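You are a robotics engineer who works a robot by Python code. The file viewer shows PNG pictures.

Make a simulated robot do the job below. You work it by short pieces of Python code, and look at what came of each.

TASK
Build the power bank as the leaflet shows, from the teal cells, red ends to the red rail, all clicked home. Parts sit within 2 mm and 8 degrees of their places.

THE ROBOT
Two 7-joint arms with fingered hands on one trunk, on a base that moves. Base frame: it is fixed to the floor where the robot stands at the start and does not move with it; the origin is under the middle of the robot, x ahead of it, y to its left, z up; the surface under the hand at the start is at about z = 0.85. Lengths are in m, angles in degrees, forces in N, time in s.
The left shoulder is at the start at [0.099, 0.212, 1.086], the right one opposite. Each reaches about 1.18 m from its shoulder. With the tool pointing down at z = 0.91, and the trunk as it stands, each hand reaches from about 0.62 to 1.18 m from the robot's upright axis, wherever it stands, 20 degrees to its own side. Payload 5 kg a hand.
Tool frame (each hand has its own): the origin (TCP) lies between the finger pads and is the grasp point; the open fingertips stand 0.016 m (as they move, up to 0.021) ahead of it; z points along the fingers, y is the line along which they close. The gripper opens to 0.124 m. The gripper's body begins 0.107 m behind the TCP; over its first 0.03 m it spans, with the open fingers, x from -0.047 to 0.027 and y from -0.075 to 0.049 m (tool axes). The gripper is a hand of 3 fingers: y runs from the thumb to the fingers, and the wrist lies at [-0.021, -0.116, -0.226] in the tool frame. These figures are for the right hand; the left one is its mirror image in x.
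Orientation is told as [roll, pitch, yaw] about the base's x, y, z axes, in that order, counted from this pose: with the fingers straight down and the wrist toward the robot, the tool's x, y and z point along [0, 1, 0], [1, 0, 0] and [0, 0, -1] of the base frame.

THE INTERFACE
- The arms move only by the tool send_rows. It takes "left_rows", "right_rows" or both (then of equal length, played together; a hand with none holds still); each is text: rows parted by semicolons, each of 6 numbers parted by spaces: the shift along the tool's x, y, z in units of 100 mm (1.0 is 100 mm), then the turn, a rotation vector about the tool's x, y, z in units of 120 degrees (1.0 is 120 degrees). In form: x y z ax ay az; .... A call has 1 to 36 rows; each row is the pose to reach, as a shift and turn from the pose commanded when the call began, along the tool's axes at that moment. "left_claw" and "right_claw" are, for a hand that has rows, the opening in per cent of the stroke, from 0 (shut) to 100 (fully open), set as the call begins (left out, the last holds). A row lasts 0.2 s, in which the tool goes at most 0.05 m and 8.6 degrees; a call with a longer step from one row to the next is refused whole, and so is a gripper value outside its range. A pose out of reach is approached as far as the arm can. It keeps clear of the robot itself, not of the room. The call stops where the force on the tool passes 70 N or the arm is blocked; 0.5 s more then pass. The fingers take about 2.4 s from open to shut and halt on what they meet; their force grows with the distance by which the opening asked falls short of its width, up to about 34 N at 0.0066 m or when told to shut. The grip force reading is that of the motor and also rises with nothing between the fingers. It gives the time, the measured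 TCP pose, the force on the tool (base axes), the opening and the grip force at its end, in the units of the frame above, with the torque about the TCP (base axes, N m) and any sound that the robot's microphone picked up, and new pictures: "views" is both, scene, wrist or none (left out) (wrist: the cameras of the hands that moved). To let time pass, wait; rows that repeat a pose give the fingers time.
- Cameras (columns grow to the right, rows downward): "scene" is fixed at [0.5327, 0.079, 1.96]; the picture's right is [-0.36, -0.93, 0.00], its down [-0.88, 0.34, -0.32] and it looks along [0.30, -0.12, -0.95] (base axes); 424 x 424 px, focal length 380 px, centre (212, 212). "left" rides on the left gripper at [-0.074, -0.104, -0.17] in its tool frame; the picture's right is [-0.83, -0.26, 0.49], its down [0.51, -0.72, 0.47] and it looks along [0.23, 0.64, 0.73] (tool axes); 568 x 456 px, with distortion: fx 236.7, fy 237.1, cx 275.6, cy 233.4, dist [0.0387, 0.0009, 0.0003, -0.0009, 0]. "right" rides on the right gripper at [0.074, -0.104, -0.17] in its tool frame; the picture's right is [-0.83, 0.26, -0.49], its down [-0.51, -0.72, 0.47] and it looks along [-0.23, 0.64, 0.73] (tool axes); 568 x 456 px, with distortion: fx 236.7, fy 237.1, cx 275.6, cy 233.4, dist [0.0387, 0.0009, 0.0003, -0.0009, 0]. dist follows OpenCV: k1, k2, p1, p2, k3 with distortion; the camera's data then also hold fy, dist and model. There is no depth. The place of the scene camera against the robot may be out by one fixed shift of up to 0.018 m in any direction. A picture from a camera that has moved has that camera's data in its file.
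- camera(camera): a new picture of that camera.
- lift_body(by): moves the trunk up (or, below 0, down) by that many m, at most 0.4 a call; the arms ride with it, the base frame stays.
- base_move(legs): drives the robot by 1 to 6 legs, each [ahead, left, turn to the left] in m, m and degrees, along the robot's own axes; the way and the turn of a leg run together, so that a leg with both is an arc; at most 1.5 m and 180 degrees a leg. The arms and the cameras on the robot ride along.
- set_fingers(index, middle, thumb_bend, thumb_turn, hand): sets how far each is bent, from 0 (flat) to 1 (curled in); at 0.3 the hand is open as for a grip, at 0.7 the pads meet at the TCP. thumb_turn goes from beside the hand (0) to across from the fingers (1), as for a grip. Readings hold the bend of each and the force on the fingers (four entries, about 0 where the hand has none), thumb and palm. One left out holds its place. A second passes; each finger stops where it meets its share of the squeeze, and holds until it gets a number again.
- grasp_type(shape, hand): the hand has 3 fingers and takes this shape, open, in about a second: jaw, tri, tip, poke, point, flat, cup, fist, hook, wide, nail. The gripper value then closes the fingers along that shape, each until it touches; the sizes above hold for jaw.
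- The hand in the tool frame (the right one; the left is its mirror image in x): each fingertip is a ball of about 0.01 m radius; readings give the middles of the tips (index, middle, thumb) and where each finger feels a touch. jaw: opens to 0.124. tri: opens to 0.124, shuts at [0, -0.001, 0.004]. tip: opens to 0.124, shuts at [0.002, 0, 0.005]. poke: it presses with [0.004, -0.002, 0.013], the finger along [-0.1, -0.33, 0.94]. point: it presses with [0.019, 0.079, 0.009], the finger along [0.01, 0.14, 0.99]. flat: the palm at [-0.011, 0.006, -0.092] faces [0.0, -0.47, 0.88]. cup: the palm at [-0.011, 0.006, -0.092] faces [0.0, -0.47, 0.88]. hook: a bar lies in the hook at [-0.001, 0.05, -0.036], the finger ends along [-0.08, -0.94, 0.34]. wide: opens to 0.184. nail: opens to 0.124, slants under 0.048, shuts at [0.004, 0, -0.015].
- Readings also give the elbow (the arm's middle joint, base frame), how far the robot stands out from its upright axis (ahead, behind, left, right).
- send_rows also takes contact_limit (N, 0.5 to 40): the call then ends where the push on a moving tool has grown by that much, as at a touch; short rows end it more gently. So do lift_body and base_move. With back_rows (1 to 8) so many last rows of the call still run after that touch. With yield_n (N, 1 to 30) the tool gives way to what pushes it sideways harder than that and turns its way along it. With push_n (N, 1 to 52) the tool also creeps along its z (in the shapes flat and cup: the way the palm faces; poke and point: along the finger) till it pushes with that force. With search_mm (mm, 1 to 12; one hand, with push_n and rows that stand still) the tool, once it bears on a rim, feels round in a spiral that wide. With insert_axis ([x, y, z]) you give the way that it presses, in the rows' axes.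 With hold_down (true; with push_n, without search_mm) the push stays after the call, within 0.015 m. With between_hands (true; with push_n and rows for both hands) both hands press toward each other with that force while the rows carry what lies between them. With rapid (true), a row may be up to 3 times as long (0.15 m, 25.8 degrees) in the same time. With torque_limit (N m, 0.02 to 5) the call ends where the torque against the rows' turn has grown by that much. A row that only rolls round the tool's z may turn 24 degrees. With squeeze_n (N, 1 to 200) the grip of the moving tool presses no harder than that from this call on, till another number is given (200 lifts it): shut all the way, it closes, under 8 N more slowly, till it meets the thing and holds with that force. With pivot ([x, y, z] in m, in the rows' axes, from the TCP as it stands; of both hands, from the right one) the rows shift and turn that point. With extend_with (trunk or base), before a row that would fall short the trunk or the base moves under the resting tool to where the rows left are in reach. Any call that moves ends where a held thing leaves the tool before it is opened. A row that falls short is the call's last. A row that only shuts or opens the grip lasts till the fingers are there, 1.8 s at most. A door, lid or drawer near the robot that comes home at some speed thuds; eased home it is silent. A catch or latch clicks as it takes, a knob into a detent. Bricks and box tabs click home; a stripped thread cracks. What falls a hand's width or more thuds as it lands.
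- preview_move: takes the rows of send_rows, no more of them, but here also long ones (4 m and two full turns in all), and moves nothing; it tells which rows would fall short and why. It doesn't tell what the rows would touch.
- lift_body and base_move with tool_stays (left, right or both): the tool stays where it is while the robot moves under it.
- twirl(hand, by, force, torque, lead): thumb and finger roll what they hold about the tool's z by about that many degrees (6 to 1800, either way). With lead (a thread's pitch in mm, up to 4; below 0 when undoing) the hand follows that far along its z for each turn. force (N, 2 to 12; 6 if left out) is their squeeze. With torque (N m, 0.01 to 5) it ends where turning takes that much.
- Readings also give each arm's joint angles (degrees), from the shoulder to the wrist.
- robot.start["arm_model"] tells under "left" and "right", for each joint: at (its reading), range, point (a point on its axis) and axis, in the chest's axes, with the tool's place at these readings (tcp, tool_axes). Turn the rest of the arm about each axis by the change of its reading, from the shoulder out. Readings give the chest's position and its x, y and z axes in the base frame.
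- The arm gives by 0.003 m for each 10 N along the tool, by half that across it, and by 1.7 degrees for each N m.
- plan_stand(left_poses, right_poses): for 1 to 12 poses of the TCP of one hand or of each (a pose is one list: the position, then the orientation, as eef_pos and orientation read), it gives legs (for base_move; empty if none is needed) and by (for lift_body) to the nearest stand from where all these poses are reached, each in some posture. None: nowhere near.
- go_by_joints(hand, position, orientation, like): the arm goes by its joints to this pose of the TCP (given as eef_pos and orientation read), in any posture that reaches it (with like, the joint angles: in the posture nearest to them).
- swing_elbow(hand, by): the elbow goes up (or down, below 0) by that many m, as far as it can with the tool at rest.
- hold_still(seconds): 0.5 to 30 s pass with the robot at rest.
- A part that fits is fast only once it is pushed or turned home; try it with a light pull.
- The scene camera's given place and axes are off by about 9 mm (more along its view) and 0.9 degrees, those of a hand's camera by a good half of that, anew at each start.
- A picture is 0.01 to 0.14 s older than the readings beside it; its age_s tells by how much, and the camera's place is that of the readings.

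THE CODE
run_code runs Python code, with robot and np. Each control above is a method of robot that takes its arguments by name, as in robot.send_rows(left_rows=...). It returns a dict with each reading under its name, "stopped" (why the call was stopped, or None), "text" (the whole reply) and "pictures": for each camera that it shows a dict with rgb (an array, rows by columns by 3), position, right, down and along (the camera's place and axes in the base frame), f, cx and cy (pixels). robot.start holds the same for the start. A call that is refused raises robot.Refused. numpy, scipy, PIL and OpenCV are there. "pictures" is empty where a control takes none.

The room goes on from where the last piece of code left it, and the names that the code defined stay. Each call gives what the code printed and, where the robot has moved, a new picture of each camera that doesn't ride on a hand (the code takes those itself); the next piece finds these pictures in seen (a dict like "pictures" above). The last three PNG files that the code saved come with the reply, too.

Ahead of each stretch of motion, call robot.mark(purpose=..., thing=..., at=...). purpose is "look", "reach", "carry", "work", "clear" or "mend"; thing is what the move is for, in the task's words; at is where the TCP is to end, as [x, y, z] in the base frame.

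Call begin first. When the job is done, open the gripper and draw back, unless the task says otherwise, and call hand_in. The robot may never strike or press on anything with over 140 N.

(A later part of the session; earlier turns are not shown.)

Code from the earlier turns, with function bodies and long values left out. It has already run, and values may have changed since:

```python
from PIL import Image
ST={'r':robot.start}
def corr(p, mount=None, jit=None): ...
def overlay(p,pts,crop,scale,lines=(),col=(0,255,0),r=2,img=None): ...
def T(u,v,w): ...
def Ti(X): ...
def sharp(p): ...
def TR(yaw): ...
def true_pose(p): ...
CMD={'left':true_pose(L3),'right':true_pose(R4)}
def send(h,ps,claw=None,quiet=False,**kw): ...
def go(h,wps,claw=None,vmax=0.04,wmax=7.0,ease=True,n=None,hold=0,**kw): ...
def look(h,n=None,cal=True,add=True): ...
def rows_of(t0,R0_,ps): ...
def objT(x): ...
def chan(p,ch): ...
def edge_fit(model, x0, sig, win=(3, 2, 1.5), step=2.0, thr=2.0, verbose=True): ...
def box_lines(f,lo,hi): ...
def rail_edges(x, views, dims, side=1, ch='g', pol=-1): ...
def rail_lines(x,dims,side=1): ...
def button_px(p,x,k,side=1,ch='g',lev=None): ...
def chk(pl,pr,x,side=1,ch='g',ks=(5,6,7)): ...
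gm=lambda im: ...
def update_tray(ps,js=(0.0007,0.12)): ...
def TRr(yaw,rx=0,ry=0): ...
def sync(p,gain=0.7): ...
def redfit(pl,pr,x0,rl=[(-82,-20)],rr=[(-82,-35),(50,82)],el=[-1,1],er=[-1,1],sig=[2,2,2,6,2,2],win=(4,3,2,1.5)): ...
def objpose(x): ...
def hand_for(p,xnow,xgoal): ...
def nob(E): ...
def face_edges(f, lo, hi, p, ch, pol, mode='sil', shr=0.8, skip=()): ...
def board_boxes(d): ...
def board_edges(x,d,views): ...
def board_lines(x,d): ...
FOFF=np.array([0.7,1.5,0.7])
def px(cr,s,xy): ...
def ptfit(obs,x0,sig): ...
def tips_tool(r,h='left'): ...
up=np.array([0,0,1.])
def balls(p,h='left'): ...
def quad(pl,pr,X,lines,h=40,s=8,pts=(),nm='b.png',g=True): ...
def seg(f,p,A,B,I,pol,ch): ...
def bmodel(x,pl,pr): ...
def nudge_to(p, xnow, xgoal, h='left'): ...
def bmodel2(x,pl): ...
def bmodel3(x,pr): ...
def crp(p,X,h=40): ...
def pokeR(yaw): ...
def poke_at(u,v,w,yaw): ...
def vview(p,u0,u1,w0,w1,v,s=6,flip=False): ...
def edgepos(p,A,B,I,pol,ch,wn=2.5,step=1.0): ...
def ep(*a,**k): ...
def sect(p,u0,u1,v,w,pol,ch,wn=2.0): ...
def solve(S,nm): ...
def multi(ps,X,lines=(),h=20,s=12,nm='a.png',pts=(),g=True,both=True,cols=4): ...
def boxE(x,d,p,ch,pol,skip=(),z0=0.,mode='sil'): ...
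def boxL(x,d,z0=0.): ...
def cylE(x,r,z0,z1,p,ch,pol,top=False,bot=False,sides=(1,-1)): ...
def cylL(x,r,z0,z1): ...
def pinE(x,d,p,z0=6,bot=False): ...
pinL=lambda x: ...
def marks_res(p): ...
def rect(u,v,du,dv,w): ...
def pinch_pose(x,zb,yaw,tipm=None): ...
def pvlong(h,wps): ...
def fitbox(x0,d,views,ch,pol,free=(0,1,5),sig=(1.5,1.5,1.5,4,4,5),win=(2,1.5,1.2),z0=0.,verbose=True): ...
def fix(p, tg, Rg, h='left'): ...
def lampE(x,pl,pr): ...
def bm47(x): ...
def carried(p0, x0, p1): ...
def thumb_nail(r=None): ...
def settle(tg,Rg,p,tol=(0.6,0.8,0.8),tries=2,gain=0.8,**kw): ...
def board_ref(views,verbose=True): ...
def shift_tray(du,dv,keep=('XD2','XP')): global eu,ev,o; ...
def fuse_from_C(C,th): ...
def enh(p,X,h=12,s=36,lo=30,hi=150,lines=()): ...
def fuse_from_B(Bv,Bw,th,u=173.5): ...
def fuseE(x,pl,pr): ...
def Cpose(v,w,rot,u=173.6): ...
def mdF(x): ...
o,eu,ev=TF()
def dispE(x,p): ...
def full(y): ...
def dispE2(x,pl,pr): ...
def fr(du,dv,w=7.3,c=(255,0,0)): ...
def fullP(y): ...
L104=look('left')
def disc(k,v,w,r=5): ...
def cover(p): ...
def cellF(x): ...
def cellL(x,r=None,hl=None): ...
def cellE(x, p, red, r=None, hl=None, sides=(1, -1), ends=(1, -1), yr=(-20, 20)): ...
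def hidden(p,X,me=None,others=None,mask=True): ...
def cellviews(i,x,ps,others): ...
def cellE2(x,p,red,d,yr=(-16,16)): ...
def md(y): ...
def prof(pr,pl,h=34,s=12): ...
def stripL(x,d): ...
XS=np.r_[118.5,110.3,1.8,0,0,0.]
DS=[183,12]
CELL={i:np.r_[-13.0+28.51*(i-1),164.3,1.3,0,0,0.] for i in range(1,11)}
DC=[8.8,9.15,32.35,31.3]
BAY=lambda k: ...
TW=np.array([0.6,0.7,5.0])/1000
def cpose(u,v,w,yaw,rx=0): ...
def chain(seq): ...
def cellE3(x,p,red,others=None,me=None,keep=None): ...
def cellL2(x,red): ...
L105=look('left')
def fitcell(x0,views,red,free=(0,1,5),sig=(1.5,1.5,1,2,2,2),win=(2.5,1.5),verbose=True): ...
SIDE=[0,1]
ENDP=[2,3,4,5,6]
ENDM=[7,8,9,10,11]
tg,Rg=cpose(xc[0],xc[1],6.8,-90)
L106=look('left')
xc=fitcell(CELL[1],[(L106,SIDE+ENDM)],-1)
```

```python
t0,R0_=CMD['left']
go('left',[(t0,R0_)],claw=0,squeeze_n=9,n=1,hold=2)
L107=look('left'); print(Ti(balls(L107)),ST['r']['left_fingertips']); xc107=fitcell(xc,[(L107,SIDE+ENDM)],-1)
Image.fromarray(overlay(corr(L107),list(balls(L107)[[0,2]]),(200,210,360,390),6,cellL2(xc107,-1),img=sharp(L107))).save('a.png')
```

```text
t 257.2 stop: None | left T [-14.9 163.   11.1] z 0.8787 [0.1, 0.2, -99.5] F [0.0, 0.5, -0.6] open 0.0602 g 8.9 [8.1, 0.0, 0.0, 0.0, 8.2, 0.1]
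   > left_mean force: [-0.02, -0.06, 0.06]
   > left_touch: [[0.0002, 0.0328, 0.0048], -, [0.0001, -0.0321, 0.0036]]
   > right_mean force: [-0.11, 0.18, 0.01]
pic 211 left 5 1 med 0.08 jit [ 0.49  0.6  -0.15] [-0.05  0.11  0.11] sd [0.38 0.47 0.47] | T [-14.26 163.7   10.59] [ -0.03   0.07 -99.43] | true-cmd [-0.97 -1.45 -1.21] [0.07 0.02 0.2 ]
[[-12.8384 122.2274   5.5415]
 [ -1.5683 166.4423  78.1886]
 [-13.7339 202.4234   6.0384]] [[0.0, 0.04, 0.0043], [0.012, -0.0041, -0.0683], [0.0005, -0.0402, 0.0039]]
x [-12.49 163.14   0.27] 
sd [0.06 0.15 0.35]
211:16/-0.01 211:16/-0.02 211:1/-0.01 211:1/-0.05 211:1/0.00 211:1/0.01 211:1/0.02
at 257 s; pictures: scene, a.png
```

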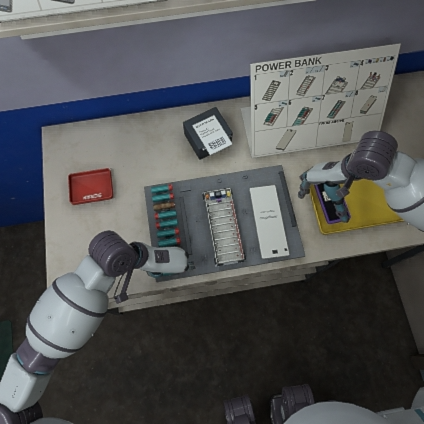

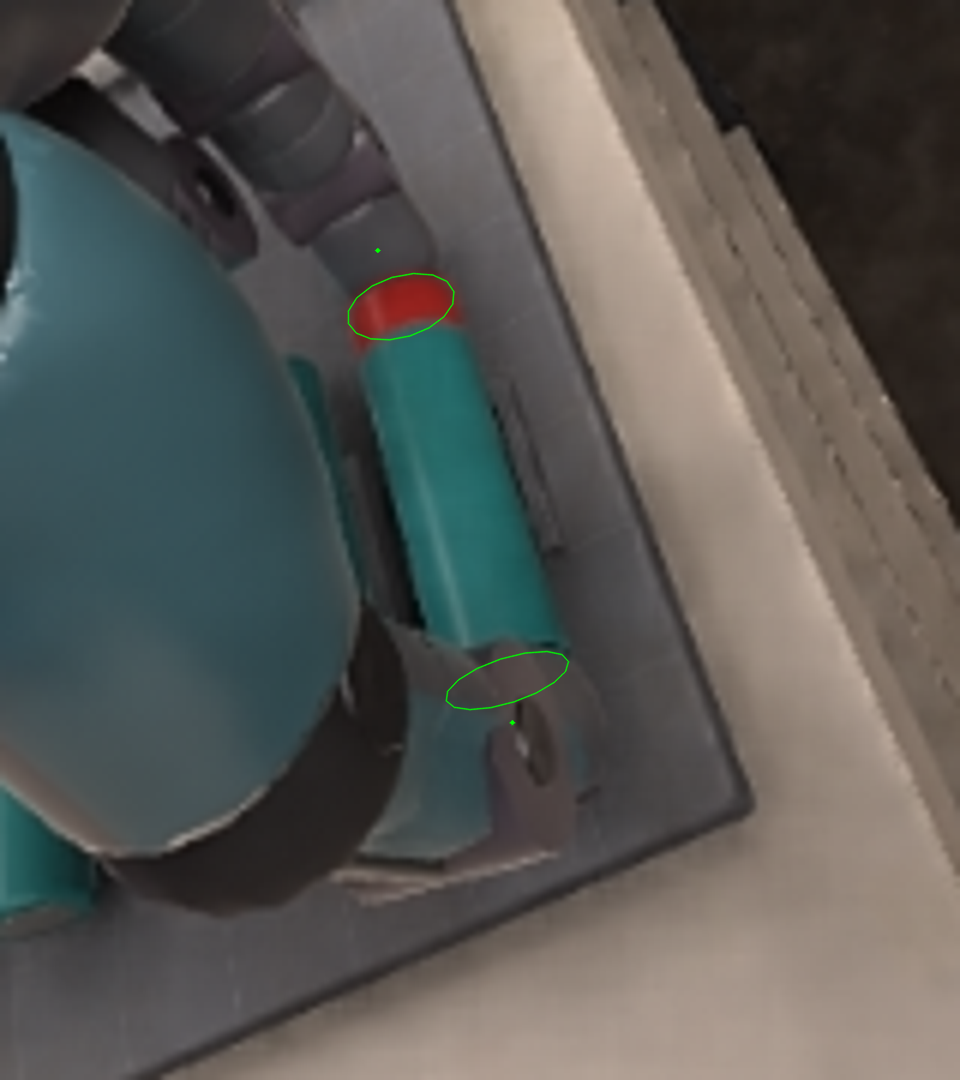

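```python
VC=-0.3
tg,Rg=hand_for(L107,xc107,np.r_[BAY(0),VC,29,0,0,0]); print(Ti(tg))
sync(L107,0.6); t0,R0_=CMD['left']
robot.mark(purpose='carry',thing='teal cell 1',at=list(np.round(tg-up*0.008,4)))
go('left',[(t0+up*0.012,R0_,0.008),(t0+up*0.036-ev*0.012,R0_,0.02),(tg+up*0.010+ev*0.012,Rg,0.035),(tg,Rg,0.01)])
L108=look('left'); R89=look('right'); x0=carried(L107,xc107,L108); print(x0, Ti(balls(L108)))
xc108=fitcell(x0,[(L108,SIDE+ENDM),(R89,SIDE+ENDP)],-1,free=(0,1,2,3,5))
multi([L108,R89],T(0,0,22),cellL2(xc108,-1),h=60,s=6,nm='b.png',pts=list(balls(L108)[[0,2]]),both=False)
```

```text
[-2.4672  0.2746 38.2921]
t 259.7 stop: None | left T [-2.2  1.7 40.7] z 0.9083 [0.2, 0.3, -100.0] F [-0.1, -0.3, -0.9] open 0.0602 g 9.0 [8.1, 0.0, 0.0, 0.0, 8.1, 0.0]
   > left_touch: [[0.0003, 0.0328, 0.0053], -, [-0.0004, -0.032, 0.0031]]
pic 212 left 51 1 med 0.10 jit [0.47 0.35 0.42] [0.06 0.02 0.07] sd [0.09 0.06 0.19] | T [-2.06  1.67 40.31] [   0.21    0.39 -100.  ] | true-cmd [0.41 1.4  2.02] [ 0.27 -0.29 -0.31]
pic 213 right 93 0 med 0.12 jit [-0.79 -0.32  0.58] [ 0.08 -0.02  0.06] sd [0.15 0.1  0.24] | T [  81.02 -277.19   89.36] [ 6.72 24.79 22.36] | true-cmd [ 0.3  -0.52 -0.02] [0.08 0.07 0.07]
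[-0.2557  1.1404 31.0196  0.3209 -0.2381 -0.3112] [[ -1.035  -39.7861  35.0297]
 [  9.5732   2.9863 110.1609]
 [ -1.1269  40.4108  35.9736]]
x [-0.1   1.51 30.26 -3.11 -1.72] 
sd [0.06 0.26 0.14 0.79 0.34]
212:16/0.12 212:17/0.09 212:1/0.06 212:1/-0.08 212:1/-0.04 212:1/0.02 212:1/0.19 213:5/0.68 213:9/0.35 - - 213:1/0.08 - -
at 260 s; pictures: scene, b.png
```

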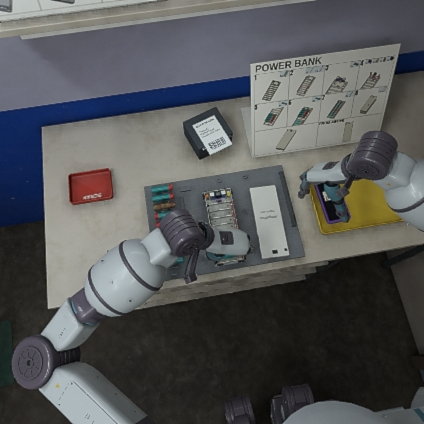

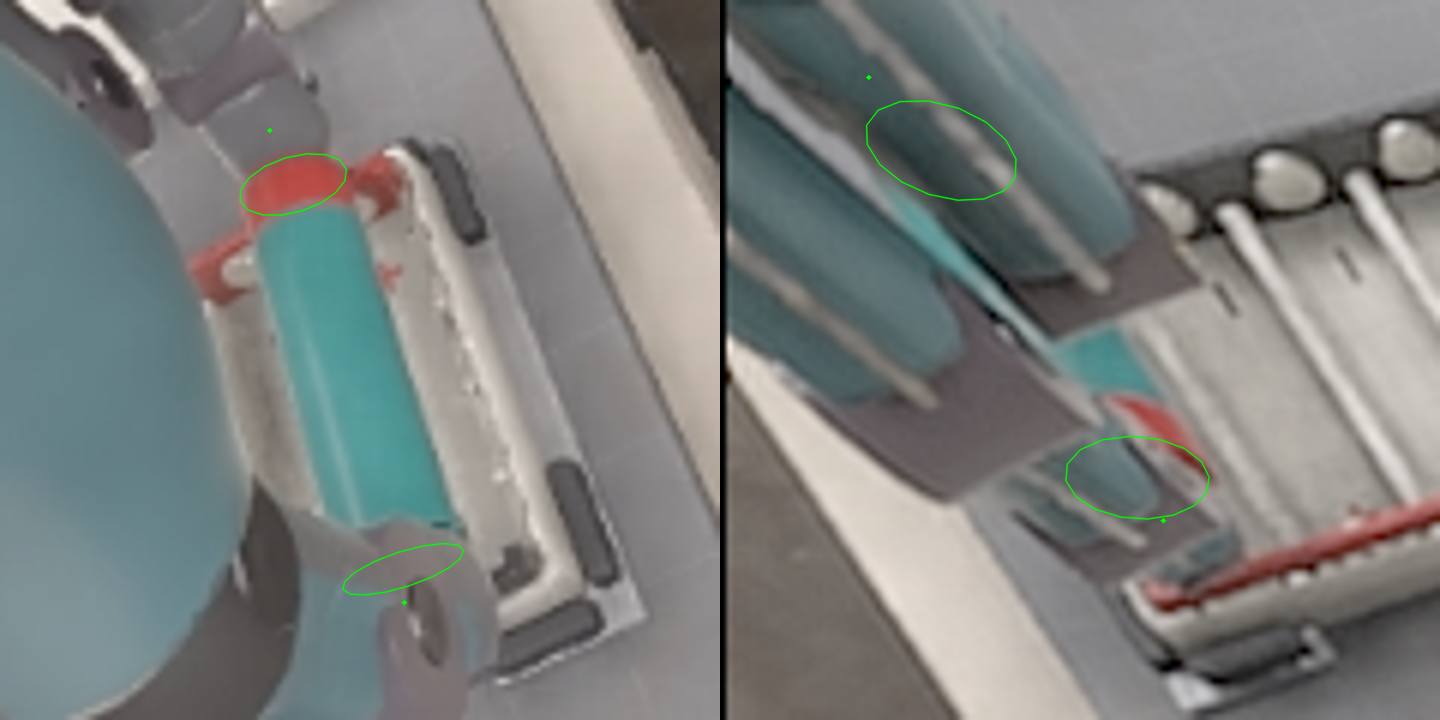

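```python
xc108=fitcell(x0,[(L108,SIDE+ENDM)],-1,free=(0,1,5))
t1,R1=nudge_to(L108,xc108,np.r_[BAY(0),VC,20.5,xc108[3]-0.6,xc108[4],0])
r=go('left',[(t1+up*0.004,R1,0.004),(t1,R1,0.002)],contact_limit=2.5)
L109=look('left'); x0=carried(L108,xc108,L109); print(x0, Ti(balls(L109)))
xc109=fitcell(x0,[(L109,SIDE+ENDM)],-1,free=(0,1,5))
R90=look('right')
multi([L109,R90],T(0,0,16),cellL2(xc109,-1),h=60,s=6,nm='b.png',pts=list(balls(L109)[[0,2]]),both=False)
```

```text
x [-0.4   1.24 -0.12] 
sd [0.07 0.15 0.37]
212:16/0.15 212:16/0.17 212:1/-0.00 212:1/-0.07 212:1/0.01 212:1/0.02 212:1/0.05
t 261.0 stop: None | left T [-2.9  0.1 29.3] z 0.8969 [0.1, -0.2, -100.0] F [0.8, 0.1, 0.5] open 0.0602 g 8.8 [8.7, 0.0, 0.0, 0.1, 8.6, 0.0]
   > left_touch: [[0.0002, 0.034, 0.0047], -, [0.0001, -0.0316, 0.0039]]
pic 214 left 42 2 med 0.12 jit [0.82 0.29 0.14] [ 0.06 -0.01  0.07] sd [0.09 0.05 0.18] | T [-2.31 -0.08 29.19] [  0.14  -0.15 -99.99] | true-cmd [0.46 1.1  1.43] [ 0.35 -0.24 -0.42]
[-0.6602 -0.5945 19.9077 -0.214  -0.1716 -0.1087] [[ -1.2876 -41.5858  24.3013]
 [  9.4031   1.8874  99.0175]
 [ -1.3897  38.6164  24.4967]]
x [-0.64 -0.64  0.17] 
sd [0.06 0.15 0.36]
214:16/0.11 214:16/0.17 214:1/0.08 214:1/-0.04 214:1/0.03 214:1/0.02 214:1/-0.09
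pic 215 right 95 0 med 0.11 jit [-0.83 -0.46  0.53] [ 0.08 -0.01  0.04] sd [0.14 0.1  0.23] | T [  80.98 -277.14   89.41] [ 6.72 24.79 22.34] | true-cmd [ 0.27 -0.47  0.04] [0.08 0.08 0.05]
at 261 s; pictures: scene, b.png
```

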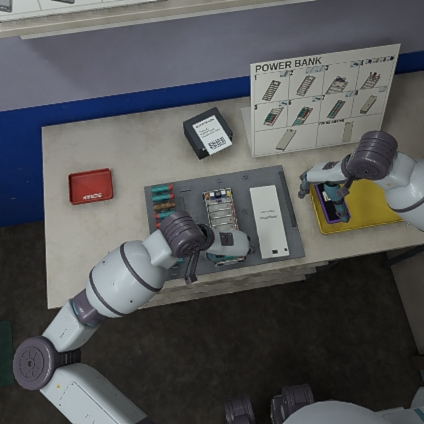

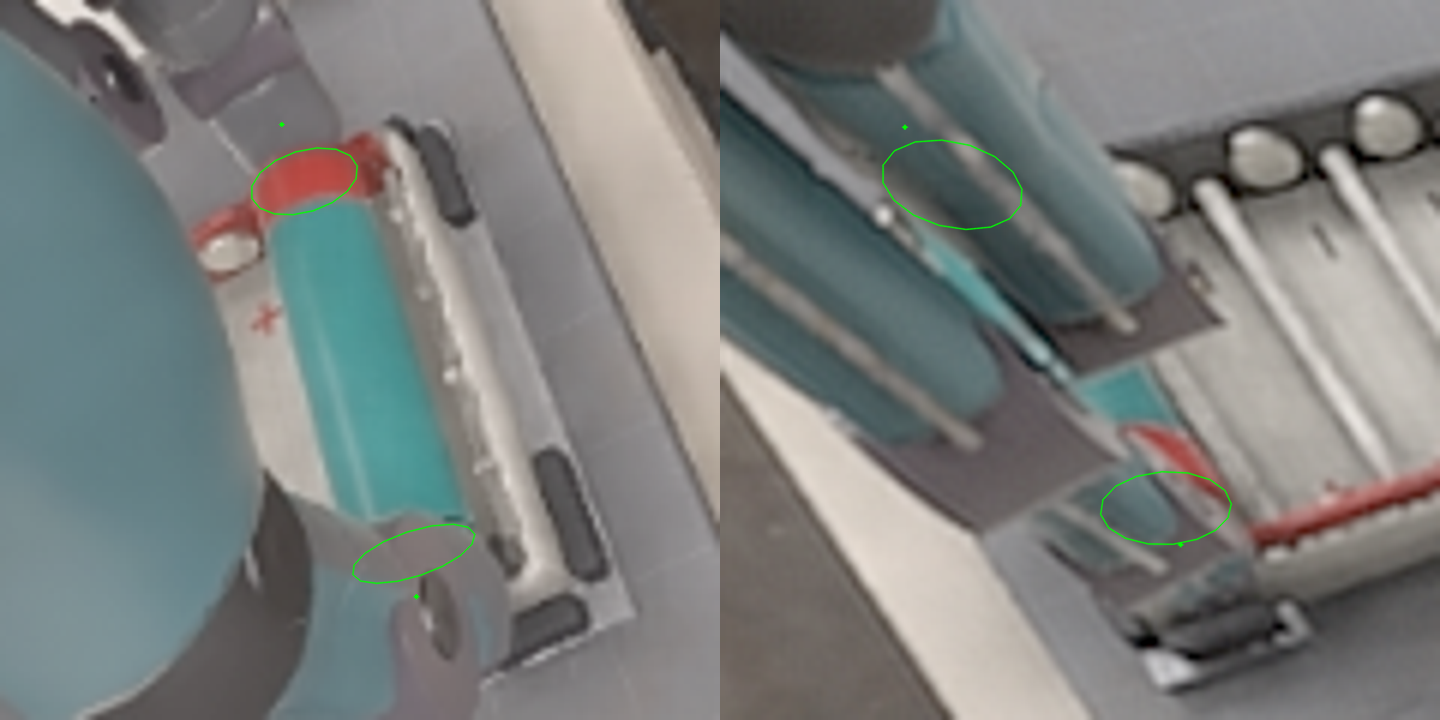

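```python
t0,R0_=CMD['left']
r=go('left',[(t0,R0_)],claw=58,n=1,hold=1)
L110=look('left'); R91=look('right')
x0=np.r_[BAY(0),VC,10.5,0,0,0]
multi([L110,R91],T(0,0,12),cellL2(np.r_[BAY(0),VC,9.2,0,0,0],-1),h=60,s=7,nm='b.png',both=True)
```

```text
t 262.7 stop: None | left T [-2.9  0.2 29.1] z 0.8967 [0.1, -0.2, -100.0] F [1.0, -0.2, 0.1] open 0.0723 g 0.1 [0.0, 0.1, 0.0, 0.0, 0.0, 0.1]
   > left_mean force: [0.13, 0.07, 0.17]
   > right_mean force: [0.09, 0.21, 0.01]
pic 216 left 42 3 med 0.11 jit [0.75 0.31 0.08] [ 0.08 -0.01  0.05] sd [0.09 0.06 0.17] | T [-2.33  0.05 28.92] [   0.13   -0.12 -100.01] | true-cmd [0.44 1.23 1.16] [ 0.37 -0.24 -0.43]
pic 217 right 98 0 med 0.12 jit [-0.81 -0.42  0.49] [ 0.08 -0.02  0.05] sd [0.14 0.1  0.23] | T [  81.03 -277.09   89.37] [ 6.71 24.79 22.35] | true-cmd [ 0.31 -0.43 -0.  ] [0.08 0.07 0.06]
at 263 s; pictures: scene, b.png
```

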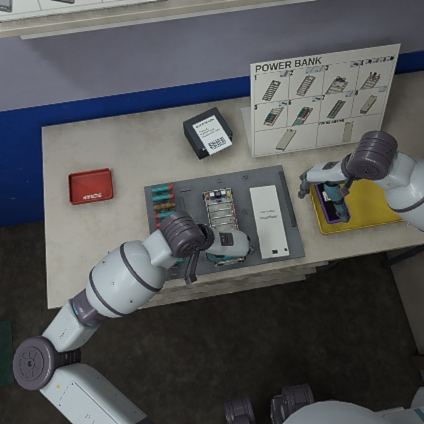

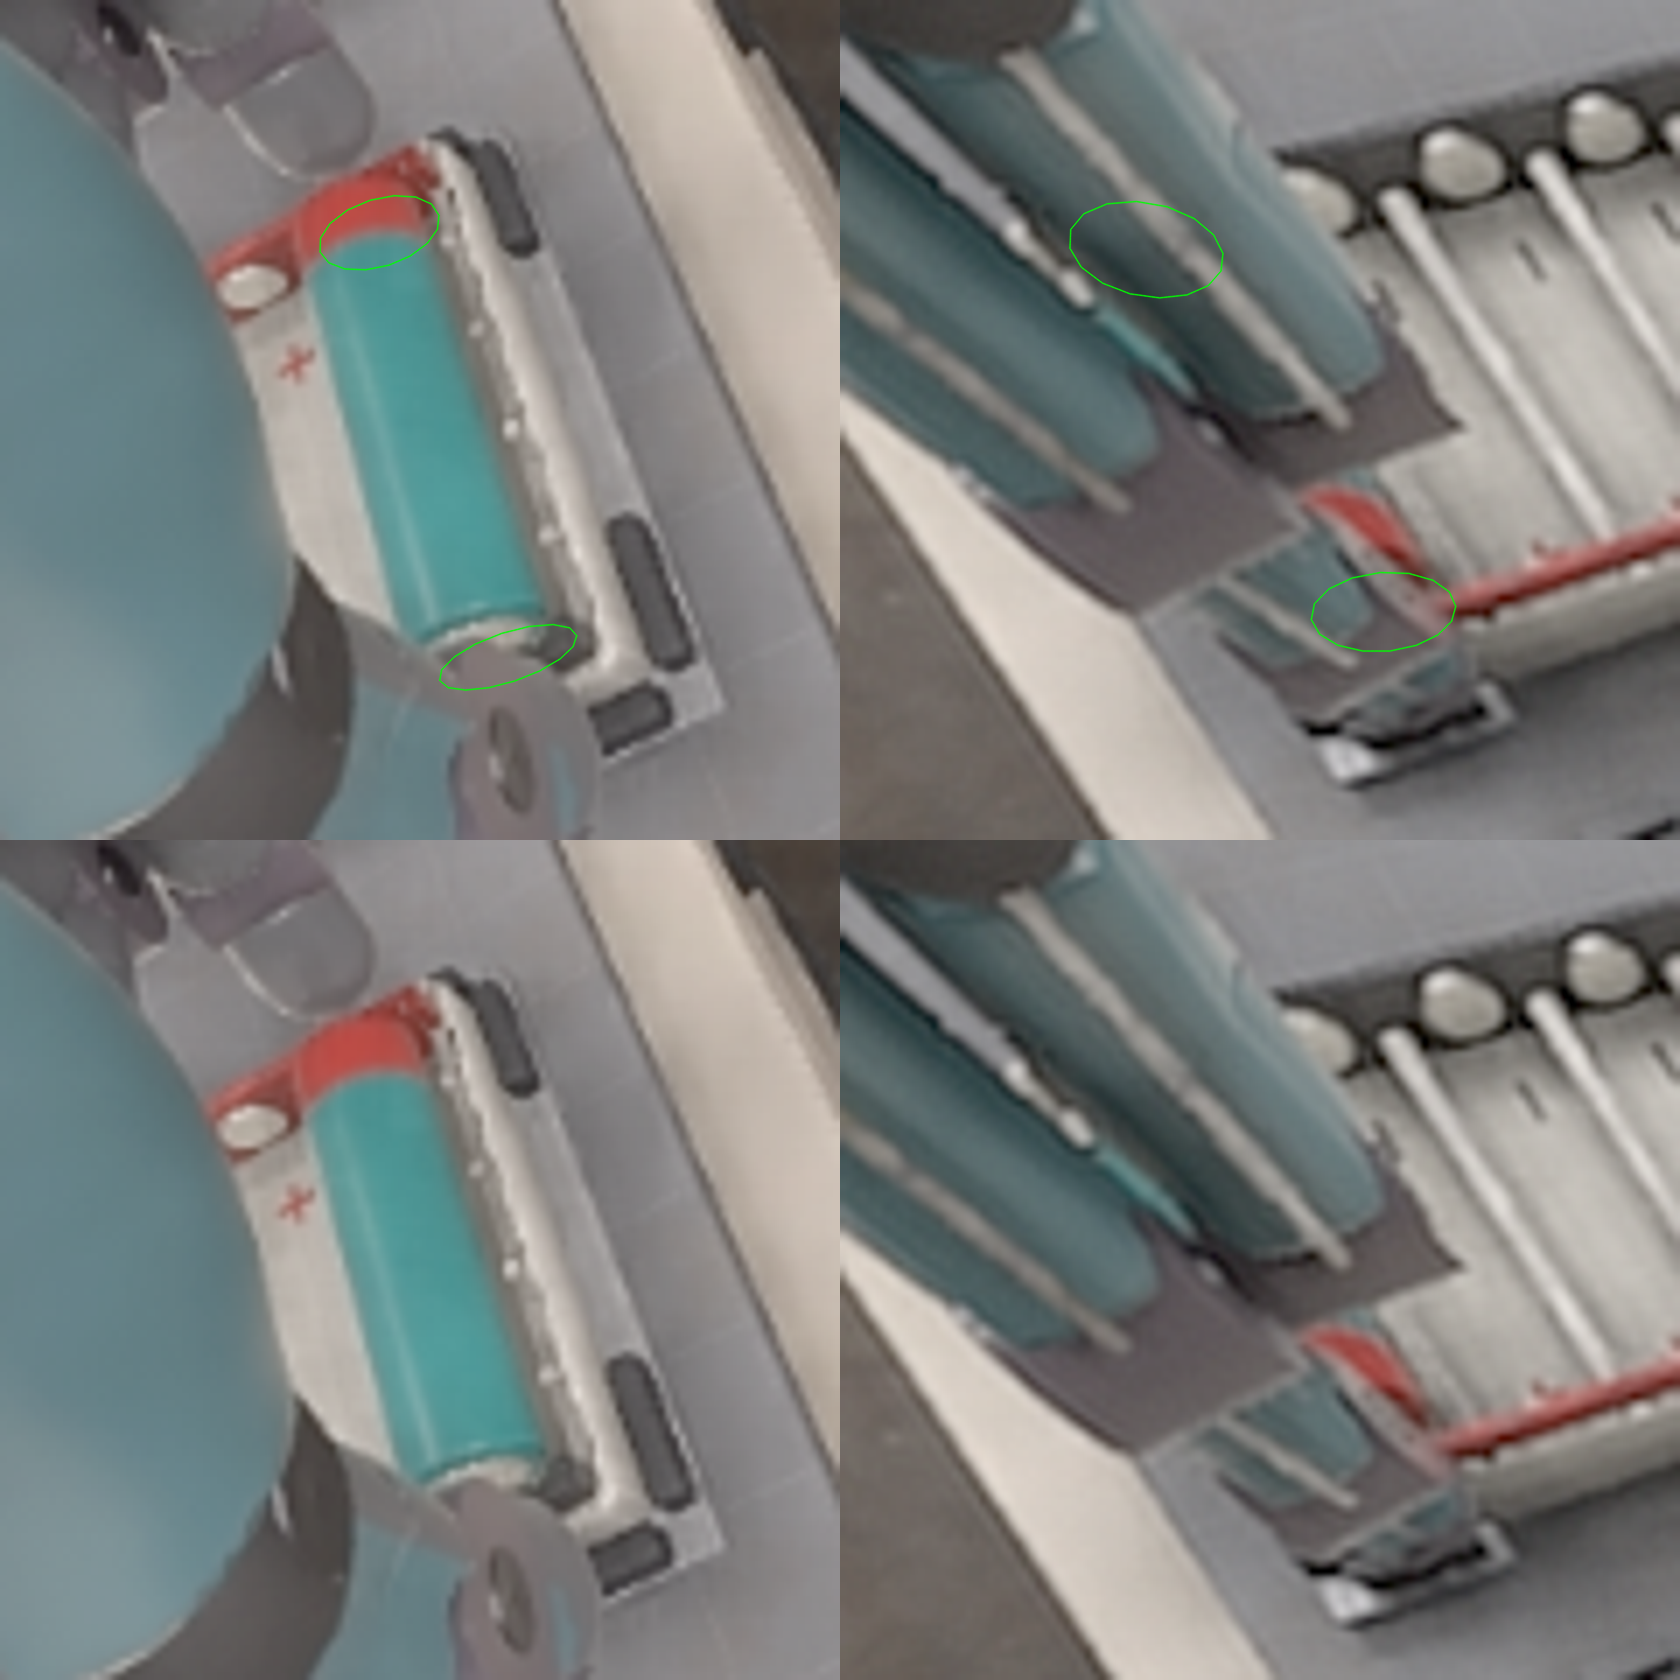

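```python
xc110=fitcell(np.r_[BAY(0),VC,14,0,0,0],[(L110,SIDE+ENDM)],-1,free=(1,2,3),sig=(1,1,5,3,3,2),win=(4,2.5,1.5))
multi([L110],T(0,0,12),cellL2(xc110,-1),h=60,s=7,nm='b.png',both=False); print(Ti(balls(L110)))
```

```text
x [-0.05 17.12 -0.42] 
sd [0.27 0.16 0.86]
216:16/0.16 216:16/0.15 216:1/0.03 216:1/0.09 216:1/-0.05 216:1/-0.50 216:1/0.34
[[ -0.9843 -46.9477  23.9258]
 [ 10.7192   2.3706  86.0485]
 [ -2.6499  45.4442  24.5259]]
at 263 s; pictures: b.png
```

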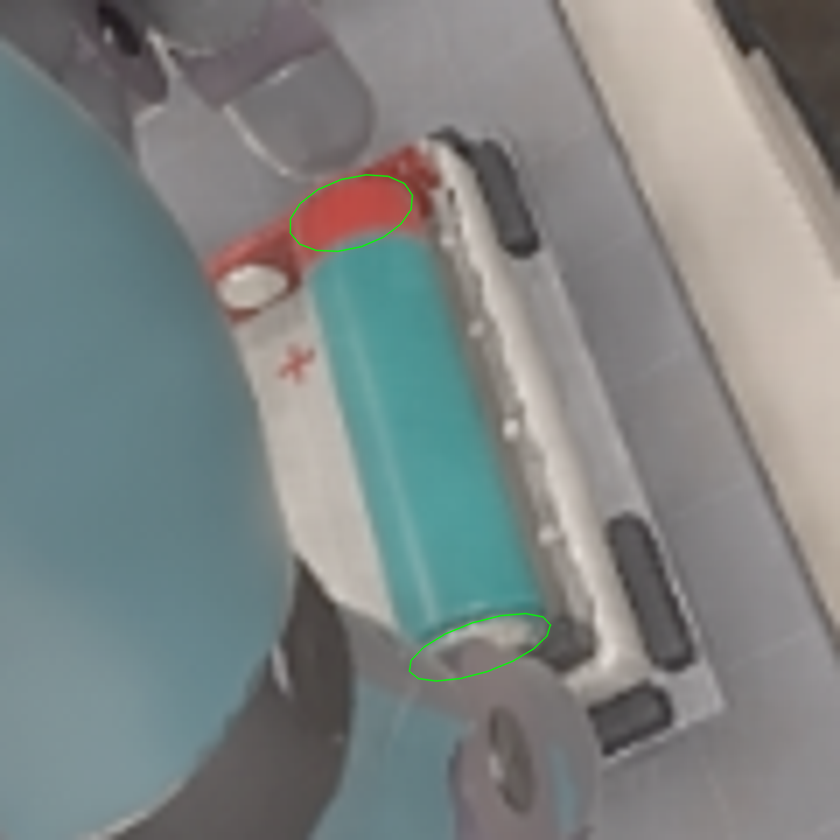

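```python
def index_at(u,v,w,R):   # TCP that puts the index ball's centre at u,v,w
    tp=np.array(ST['r']['left_fingertips'][0])+FOFF/1000; tp[0]=0.0003; return T(u,v,w)-R@tp
sync(L110,0.8); t0,R0_=CMD['left']; Rg=TR(-89.2)
tg=index_at(BAY(0),1.2,40.5,Rg)
robot.mark(purpose='work',thing='teal cell 1',at=list(np.round(tg-up*0.01,4)))
go('left',[(t0+up*0.018,Rg,0.012),(tg+up*0.002,Rg,0.025),(tg,Rg,0.005)])
L111=look('left'); print(Ti(balls(L111)))
```

```text
t 264.2 stop: None | left T [-2.8 48.4 44.7] z 0.9123 [0.1, -0.3, -99.6] F [-0.7, 0.6, 0.7] open 0.0723 g 0.1 [0.0, 0.0, 0.1, 0.0, 0.0, 0.1]
pic 218 left 47 1 med 0.09 jit [ 0.77 -0.48  0.1 ] [ 0.06 -0.05  0.04] sd [0.09 0.07 0.21] | T [-1.92 48.48 44.57] [  0.13  -0.18 -99.51] | true-cmd [-0.26  0.29 -1.03] [-0.2  -0.09  0.11]
[[ -0.1605   1.4875  39.617 ]
 [ 11.3127  51.3702 100.6869]
 [ -2.6342  93.8619  40.1223]]
at 264 s; pictures: scene
```

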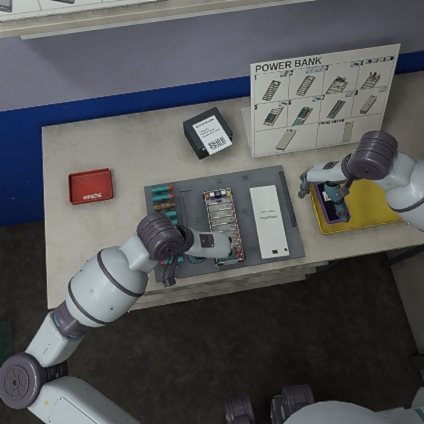

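```python
t0,R0_=CMD['left']
r=send('left',[(t0,R0_)]*7,push_n=14)
L112=look('left'); print(Ti(balls(L112)))
xc=fitcell(np.r_[BAY(0),VC,12,0,0,0],[(L112,SIDE)],-1,free=(2,3),sig=(1,1,5,3,3,2),win=(4,2.5,1.5))
multi([L111,L112],T(0,0,12),cellL2(xc,-1),h=50,s=8,nm='b.png',both=False)
```

```text
t 266.0 stop: None | left T [-3.2 48.8 31.2] z 0.8988 [0.3, -1.2, -99.7] F [-1.2, 1.2, 11.4] open 0.0711 g 0.0 [11.8, 0.1, 0.0, 0.1, 0.0, 0.0]
   > left_mean force: [-1.28, 0.56, 7.16]
   > left_touch: [[0.0005, 0.0505, 0.0144], -, -]
   > right_mean force: [-0.12, -0.12, 0.24]
   > heard: snap
pic 219 left 49 0 med 0.08 jit [0.57 0.54 1.12] [ 0.01 -0.03  0.01] sd [0.09 0.07 0.2 ] | T [-2.76 48.79 32.75] [  0.3   -1.2  -99.68] | true-cmd [ 0.4  -0.02  1.55] [ 0.   -0.    0.02]
[[-1.1174  1.7151 28.6346]
 [10.295  52.6364 88.8528]
 [-3.3288 94.0905 27.5007]]
x [11.1  -3.84] 
sd [0.24 1.36]
219:12/0.19 219:7/0.21
at 266 s; pictures: scene, b.png
```

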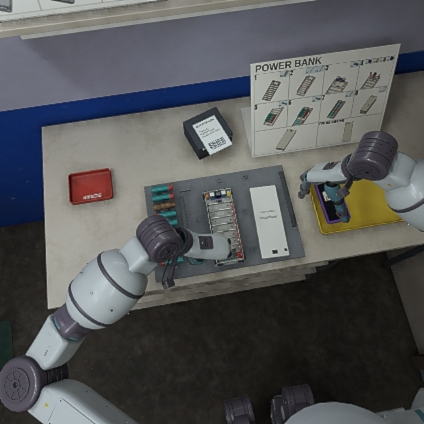

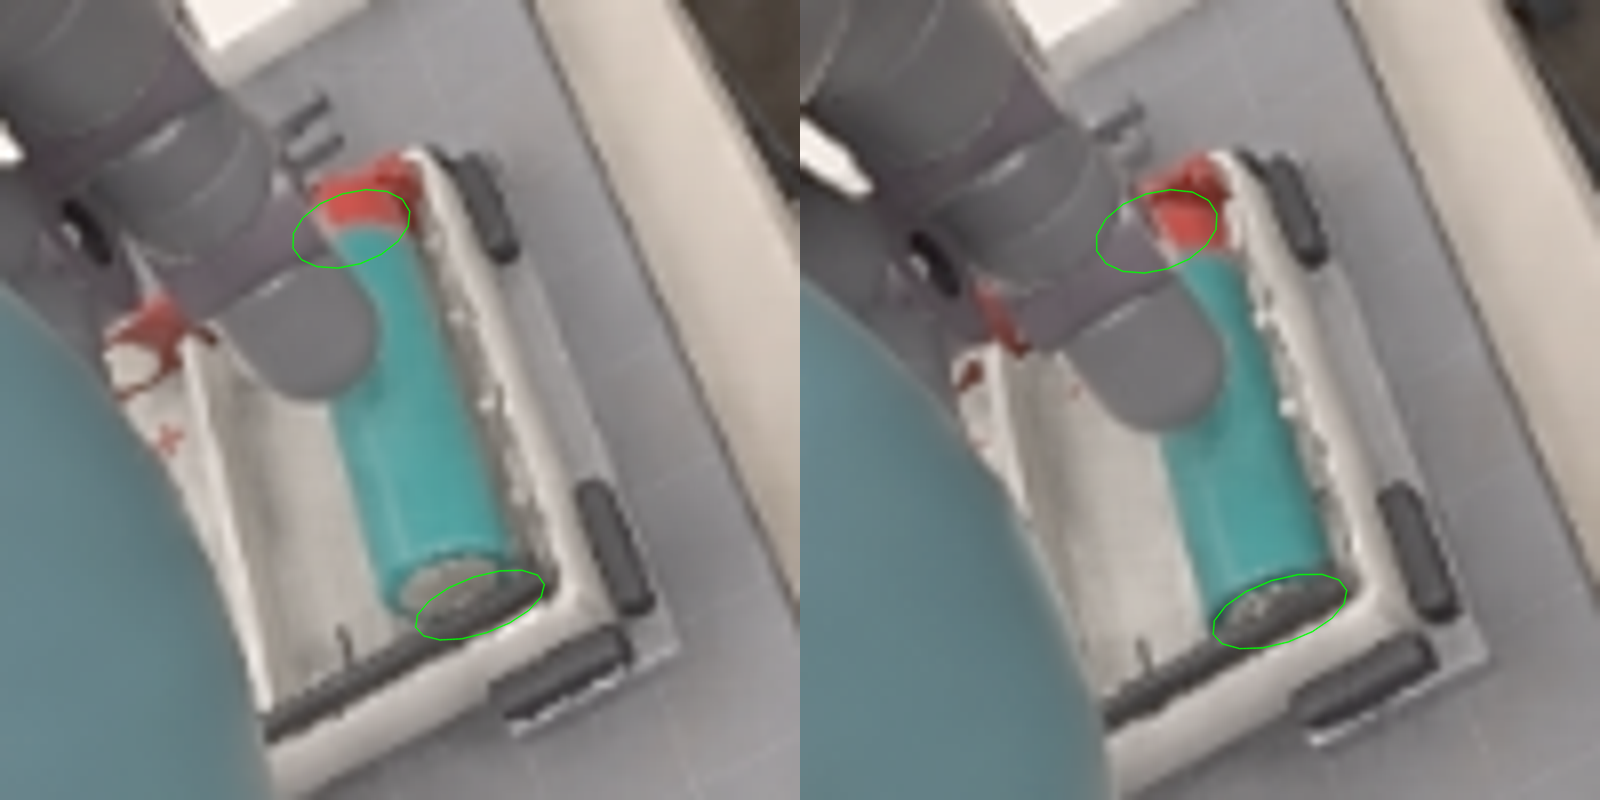

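```python
def after_push(t0,R0_,k=0.00055):
    t=np.array(ST['r']['left_eef_pos'],float); F=ST['r']['left_ft_force'][2]
    CMD['left']=(np.r_[t0[:2],t[2]-k*F],R0_); return np.r_[t0[:2],t[2]]
tm=after_push(t0,R0_)
def idx_pose(u,v,w,yaw,sep):   # index ball centre at u,v,w for a given ball spacing
    R=TR(yaw+0.8); return T(u,v,w)-R@np.array([0.3,sep/2+1.1,5.0])/1000,R
tg,Rg=idx_pose(CELL[4][0],121.3,25,-90,88.5)
robot.mark(purpose='reach',thing='teal cell 4',at=list(np.round(tg-up*0.018+ev*0.004,4)))
go('left',[(tm+up*0.010,R0_,0.015),(tg+up*0.016-ev*0.02-eu*0.012,Rg,0.035),(tg,Rg,0.012)],claw=55)
L113=look('left'); R92=look('right'); print(Ti(balls(L113)))
xc=fitcell(CELL[4],[(L113,SIDE+ENDM)],-1)
x1=fitcell(np.r_[BAY(0),VC,9.2,0,0,0],[(R92,SIDE+ENDP),(L113,SIDE)],-1,free=(0,1,2,3))
Image.fromarray(np.hstack([overlay(corr(L113),list(balls(L113)[[0,2]]),(200,190,360,390),5,cellL2(xc,-1)+stripL(XS,DS)+cellL2(x1,-1),img=sharp(L113)),overlay(corr(R92),[],(10,0,170,200),5,cellL2(x1,-1)+stripL(XS,DS),img=sharp(R92))])).save('a.png')
```

```text
t 268.1 stop: None | left T [ 70.8 168.2  30.2] z 0.8978 [0.1, -0.2, -99.7] F [-0.1, 0.4, 0.5] open 0.0673 g 0.0 [0.1, 0.0, 0.0, 0.1, 0.0, 0.0]
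pic 220 left 29 3 med 0.07 jit [ 0.03 -0.01  0.51] [0.02 0.15 0.02] sd [0.09 0.17 0.3 ] | T [ 69.83 167.4   30.98] [ -0.01  -0.2  -99.56] | true-cmd [-1.76  0.76  0.98] [-0.19  0.04  0.06]
pic 221 right 103 0 med 0.12 jit [-0.3   0.25  0.2 ] [ 0.05 -0.02  0.04] sd [0.14 0.09 0.23] | T [  80.9  -277.09   89.28] [ 6.68 24.74 22.33] | true-cmd [ 0.18 -0.42 -0.09] [0.06 0.02 0.05]
[[ 71.4078 122.4988  25.435 ]
 [ 83.6995 170.2993  85.7677]
 [ 70.2833 210.3937  25.8297]]
x [ 72.77 164.48  -0.03] 
sd [0.07 0.15 0.4 ]
220:15/0.12 220:15/0.09 220:1/0.13 220:1/0.02 220:1/-0.07 220:1/-0.10 220:1/0.06
x [-0.65  0.83  7.68  0.87] 
sd [0.07 0.69 0.53 1.37]
221:16/0.13 221:15/0.61 221:2/-0.19 221:2/-0.02 221:2/0.10 221:1/0.07 221:1/-0.06 220:7/0.38 220:7/0.18
at 268 s; pictures: scene, a.png
```

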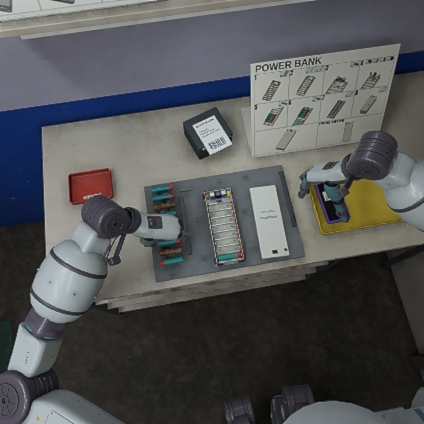

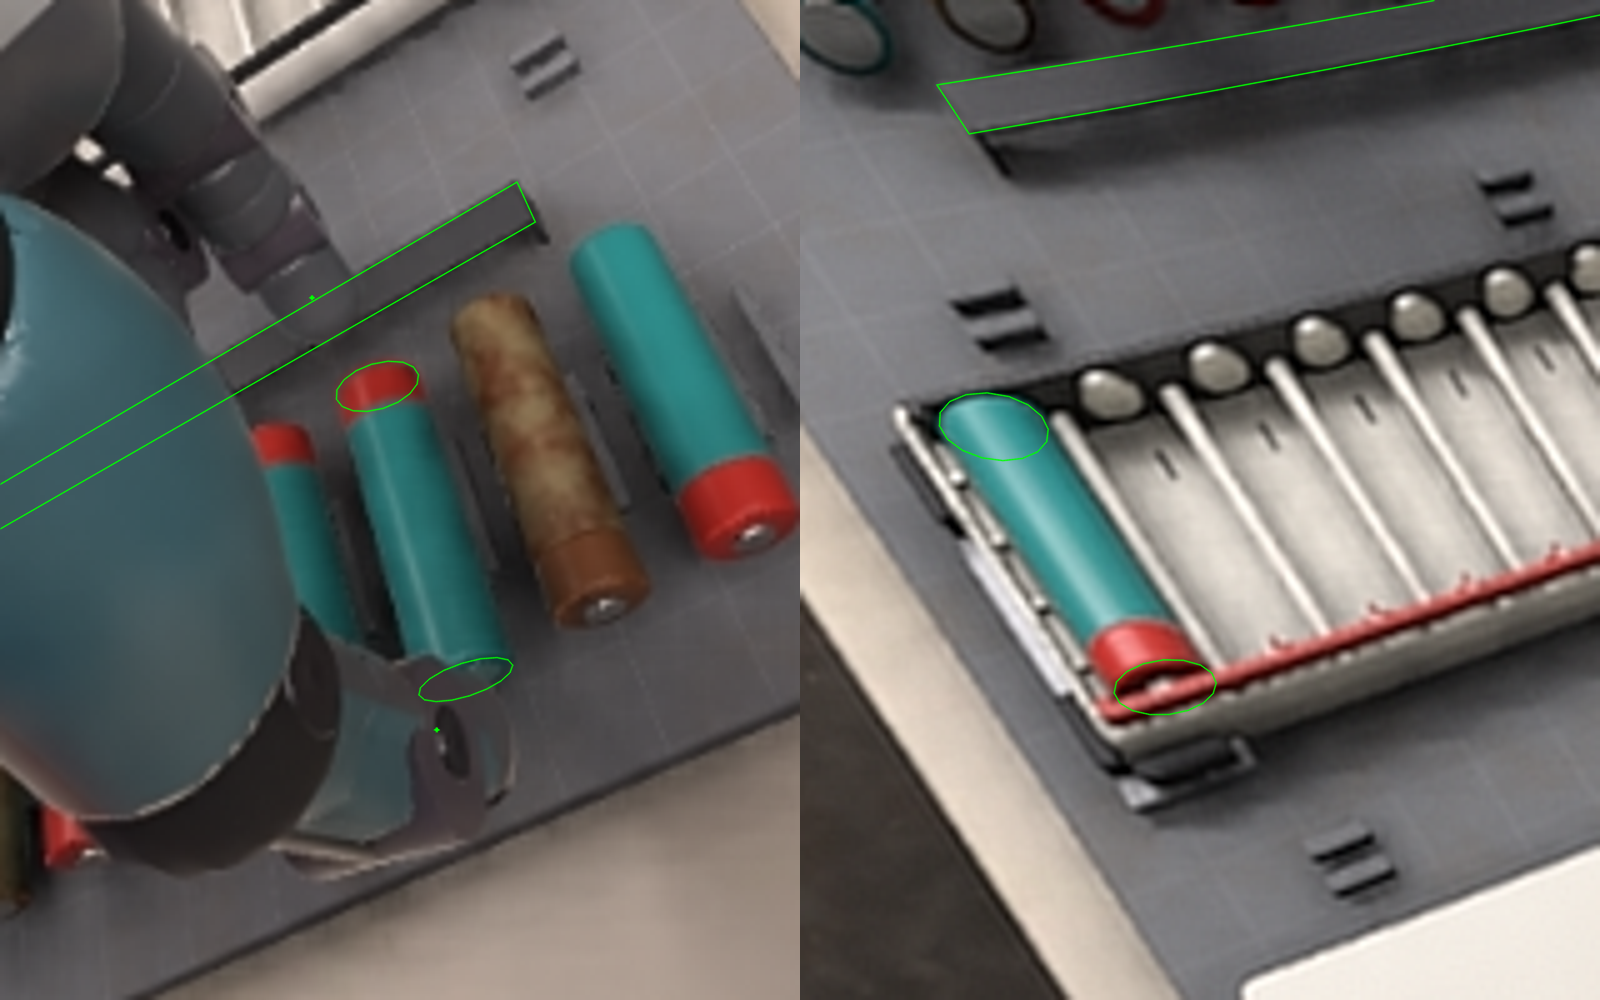

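```python
def gap_pick(p,xc,yaw,wB=6.4,vA=121.3,vB=125.5):
    # the finger on the strip side goes down into the gap, then eases toward the cell
    t,R=true_pose(p); B=Ti(balls(p))[[0,2]]; tt_=Ti(t); k=np.argmin(B[:,1]); dv=xc[1]-164.3
    off=np.r_[B[:,0].mean()-tt_[0],B[k,1]-tt_[1],B[:,2].mean()-tt_[2]]; Rg=TR(yaw+0.8)
    A_=np.r_[xc[0],vA+dv,wB+6.6]-off; B_=np.r_[xc[0],vB+dv,wB]-off
    sync(p,0.75)
    return go('left',[(T(*A_),Rg,0.005),(T(*B_),Rg,0.004)],contact_limit=4)
r=gap_pick(L113,xc,-90)
L114=look('left'); print(Ti(balls(L114)))
xc=fitcell(xc+[0,2,0,0,0,0],[(L114,SIDE+ENDM)],-1,win=(3.5,2,1.5),sig=(1.5,3,1,2,2,2))
Image.fromarray(overlay(corr(L114),list(balls(L114)[[0,2]]),(200,190,360,390),5,cellL2(xc,-1)+stripL(XS,DS),img=sharp(L114))).save('a.png')
```

```text
t 269.7 stop: None | left T [ 72.3 171.3  13. ] z 0.8806 [0.1, -0.2, -99.7] F [-0.1, 0.0, -0.7] open 0.0673 g 0.0 [0.1, 0.0, 0.0, 0.1, 0.1, 0.0]
pic 222 left 28 4 med 0.05 jit [-0.53  0.67  0.46] [0.03 0.09 0.1 ] sd [0.07 0.18 0.28] | T [ 72.03 171.09  12.41] [  0.03  -0.21 -99.56] | true-cmd [0.27 0.52 0.67] [-0.21  0.01  0.06]
[[ 73.6118 126.1932   6.8773]
 [ 85.8642 174.0014  67.2119]
 [ 72.4868 214.0882   7.2601]]
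x [ 72.97 169.03   0.14] 
sd [0.06 0.15 0.38]
222:16/0.12 222:16/0.07 222:1/0.11 222:1/-0.01 222:1/0.03 222:1/-0.09 222:1/0.00
at 270 s; pictures: scene, a.png
```

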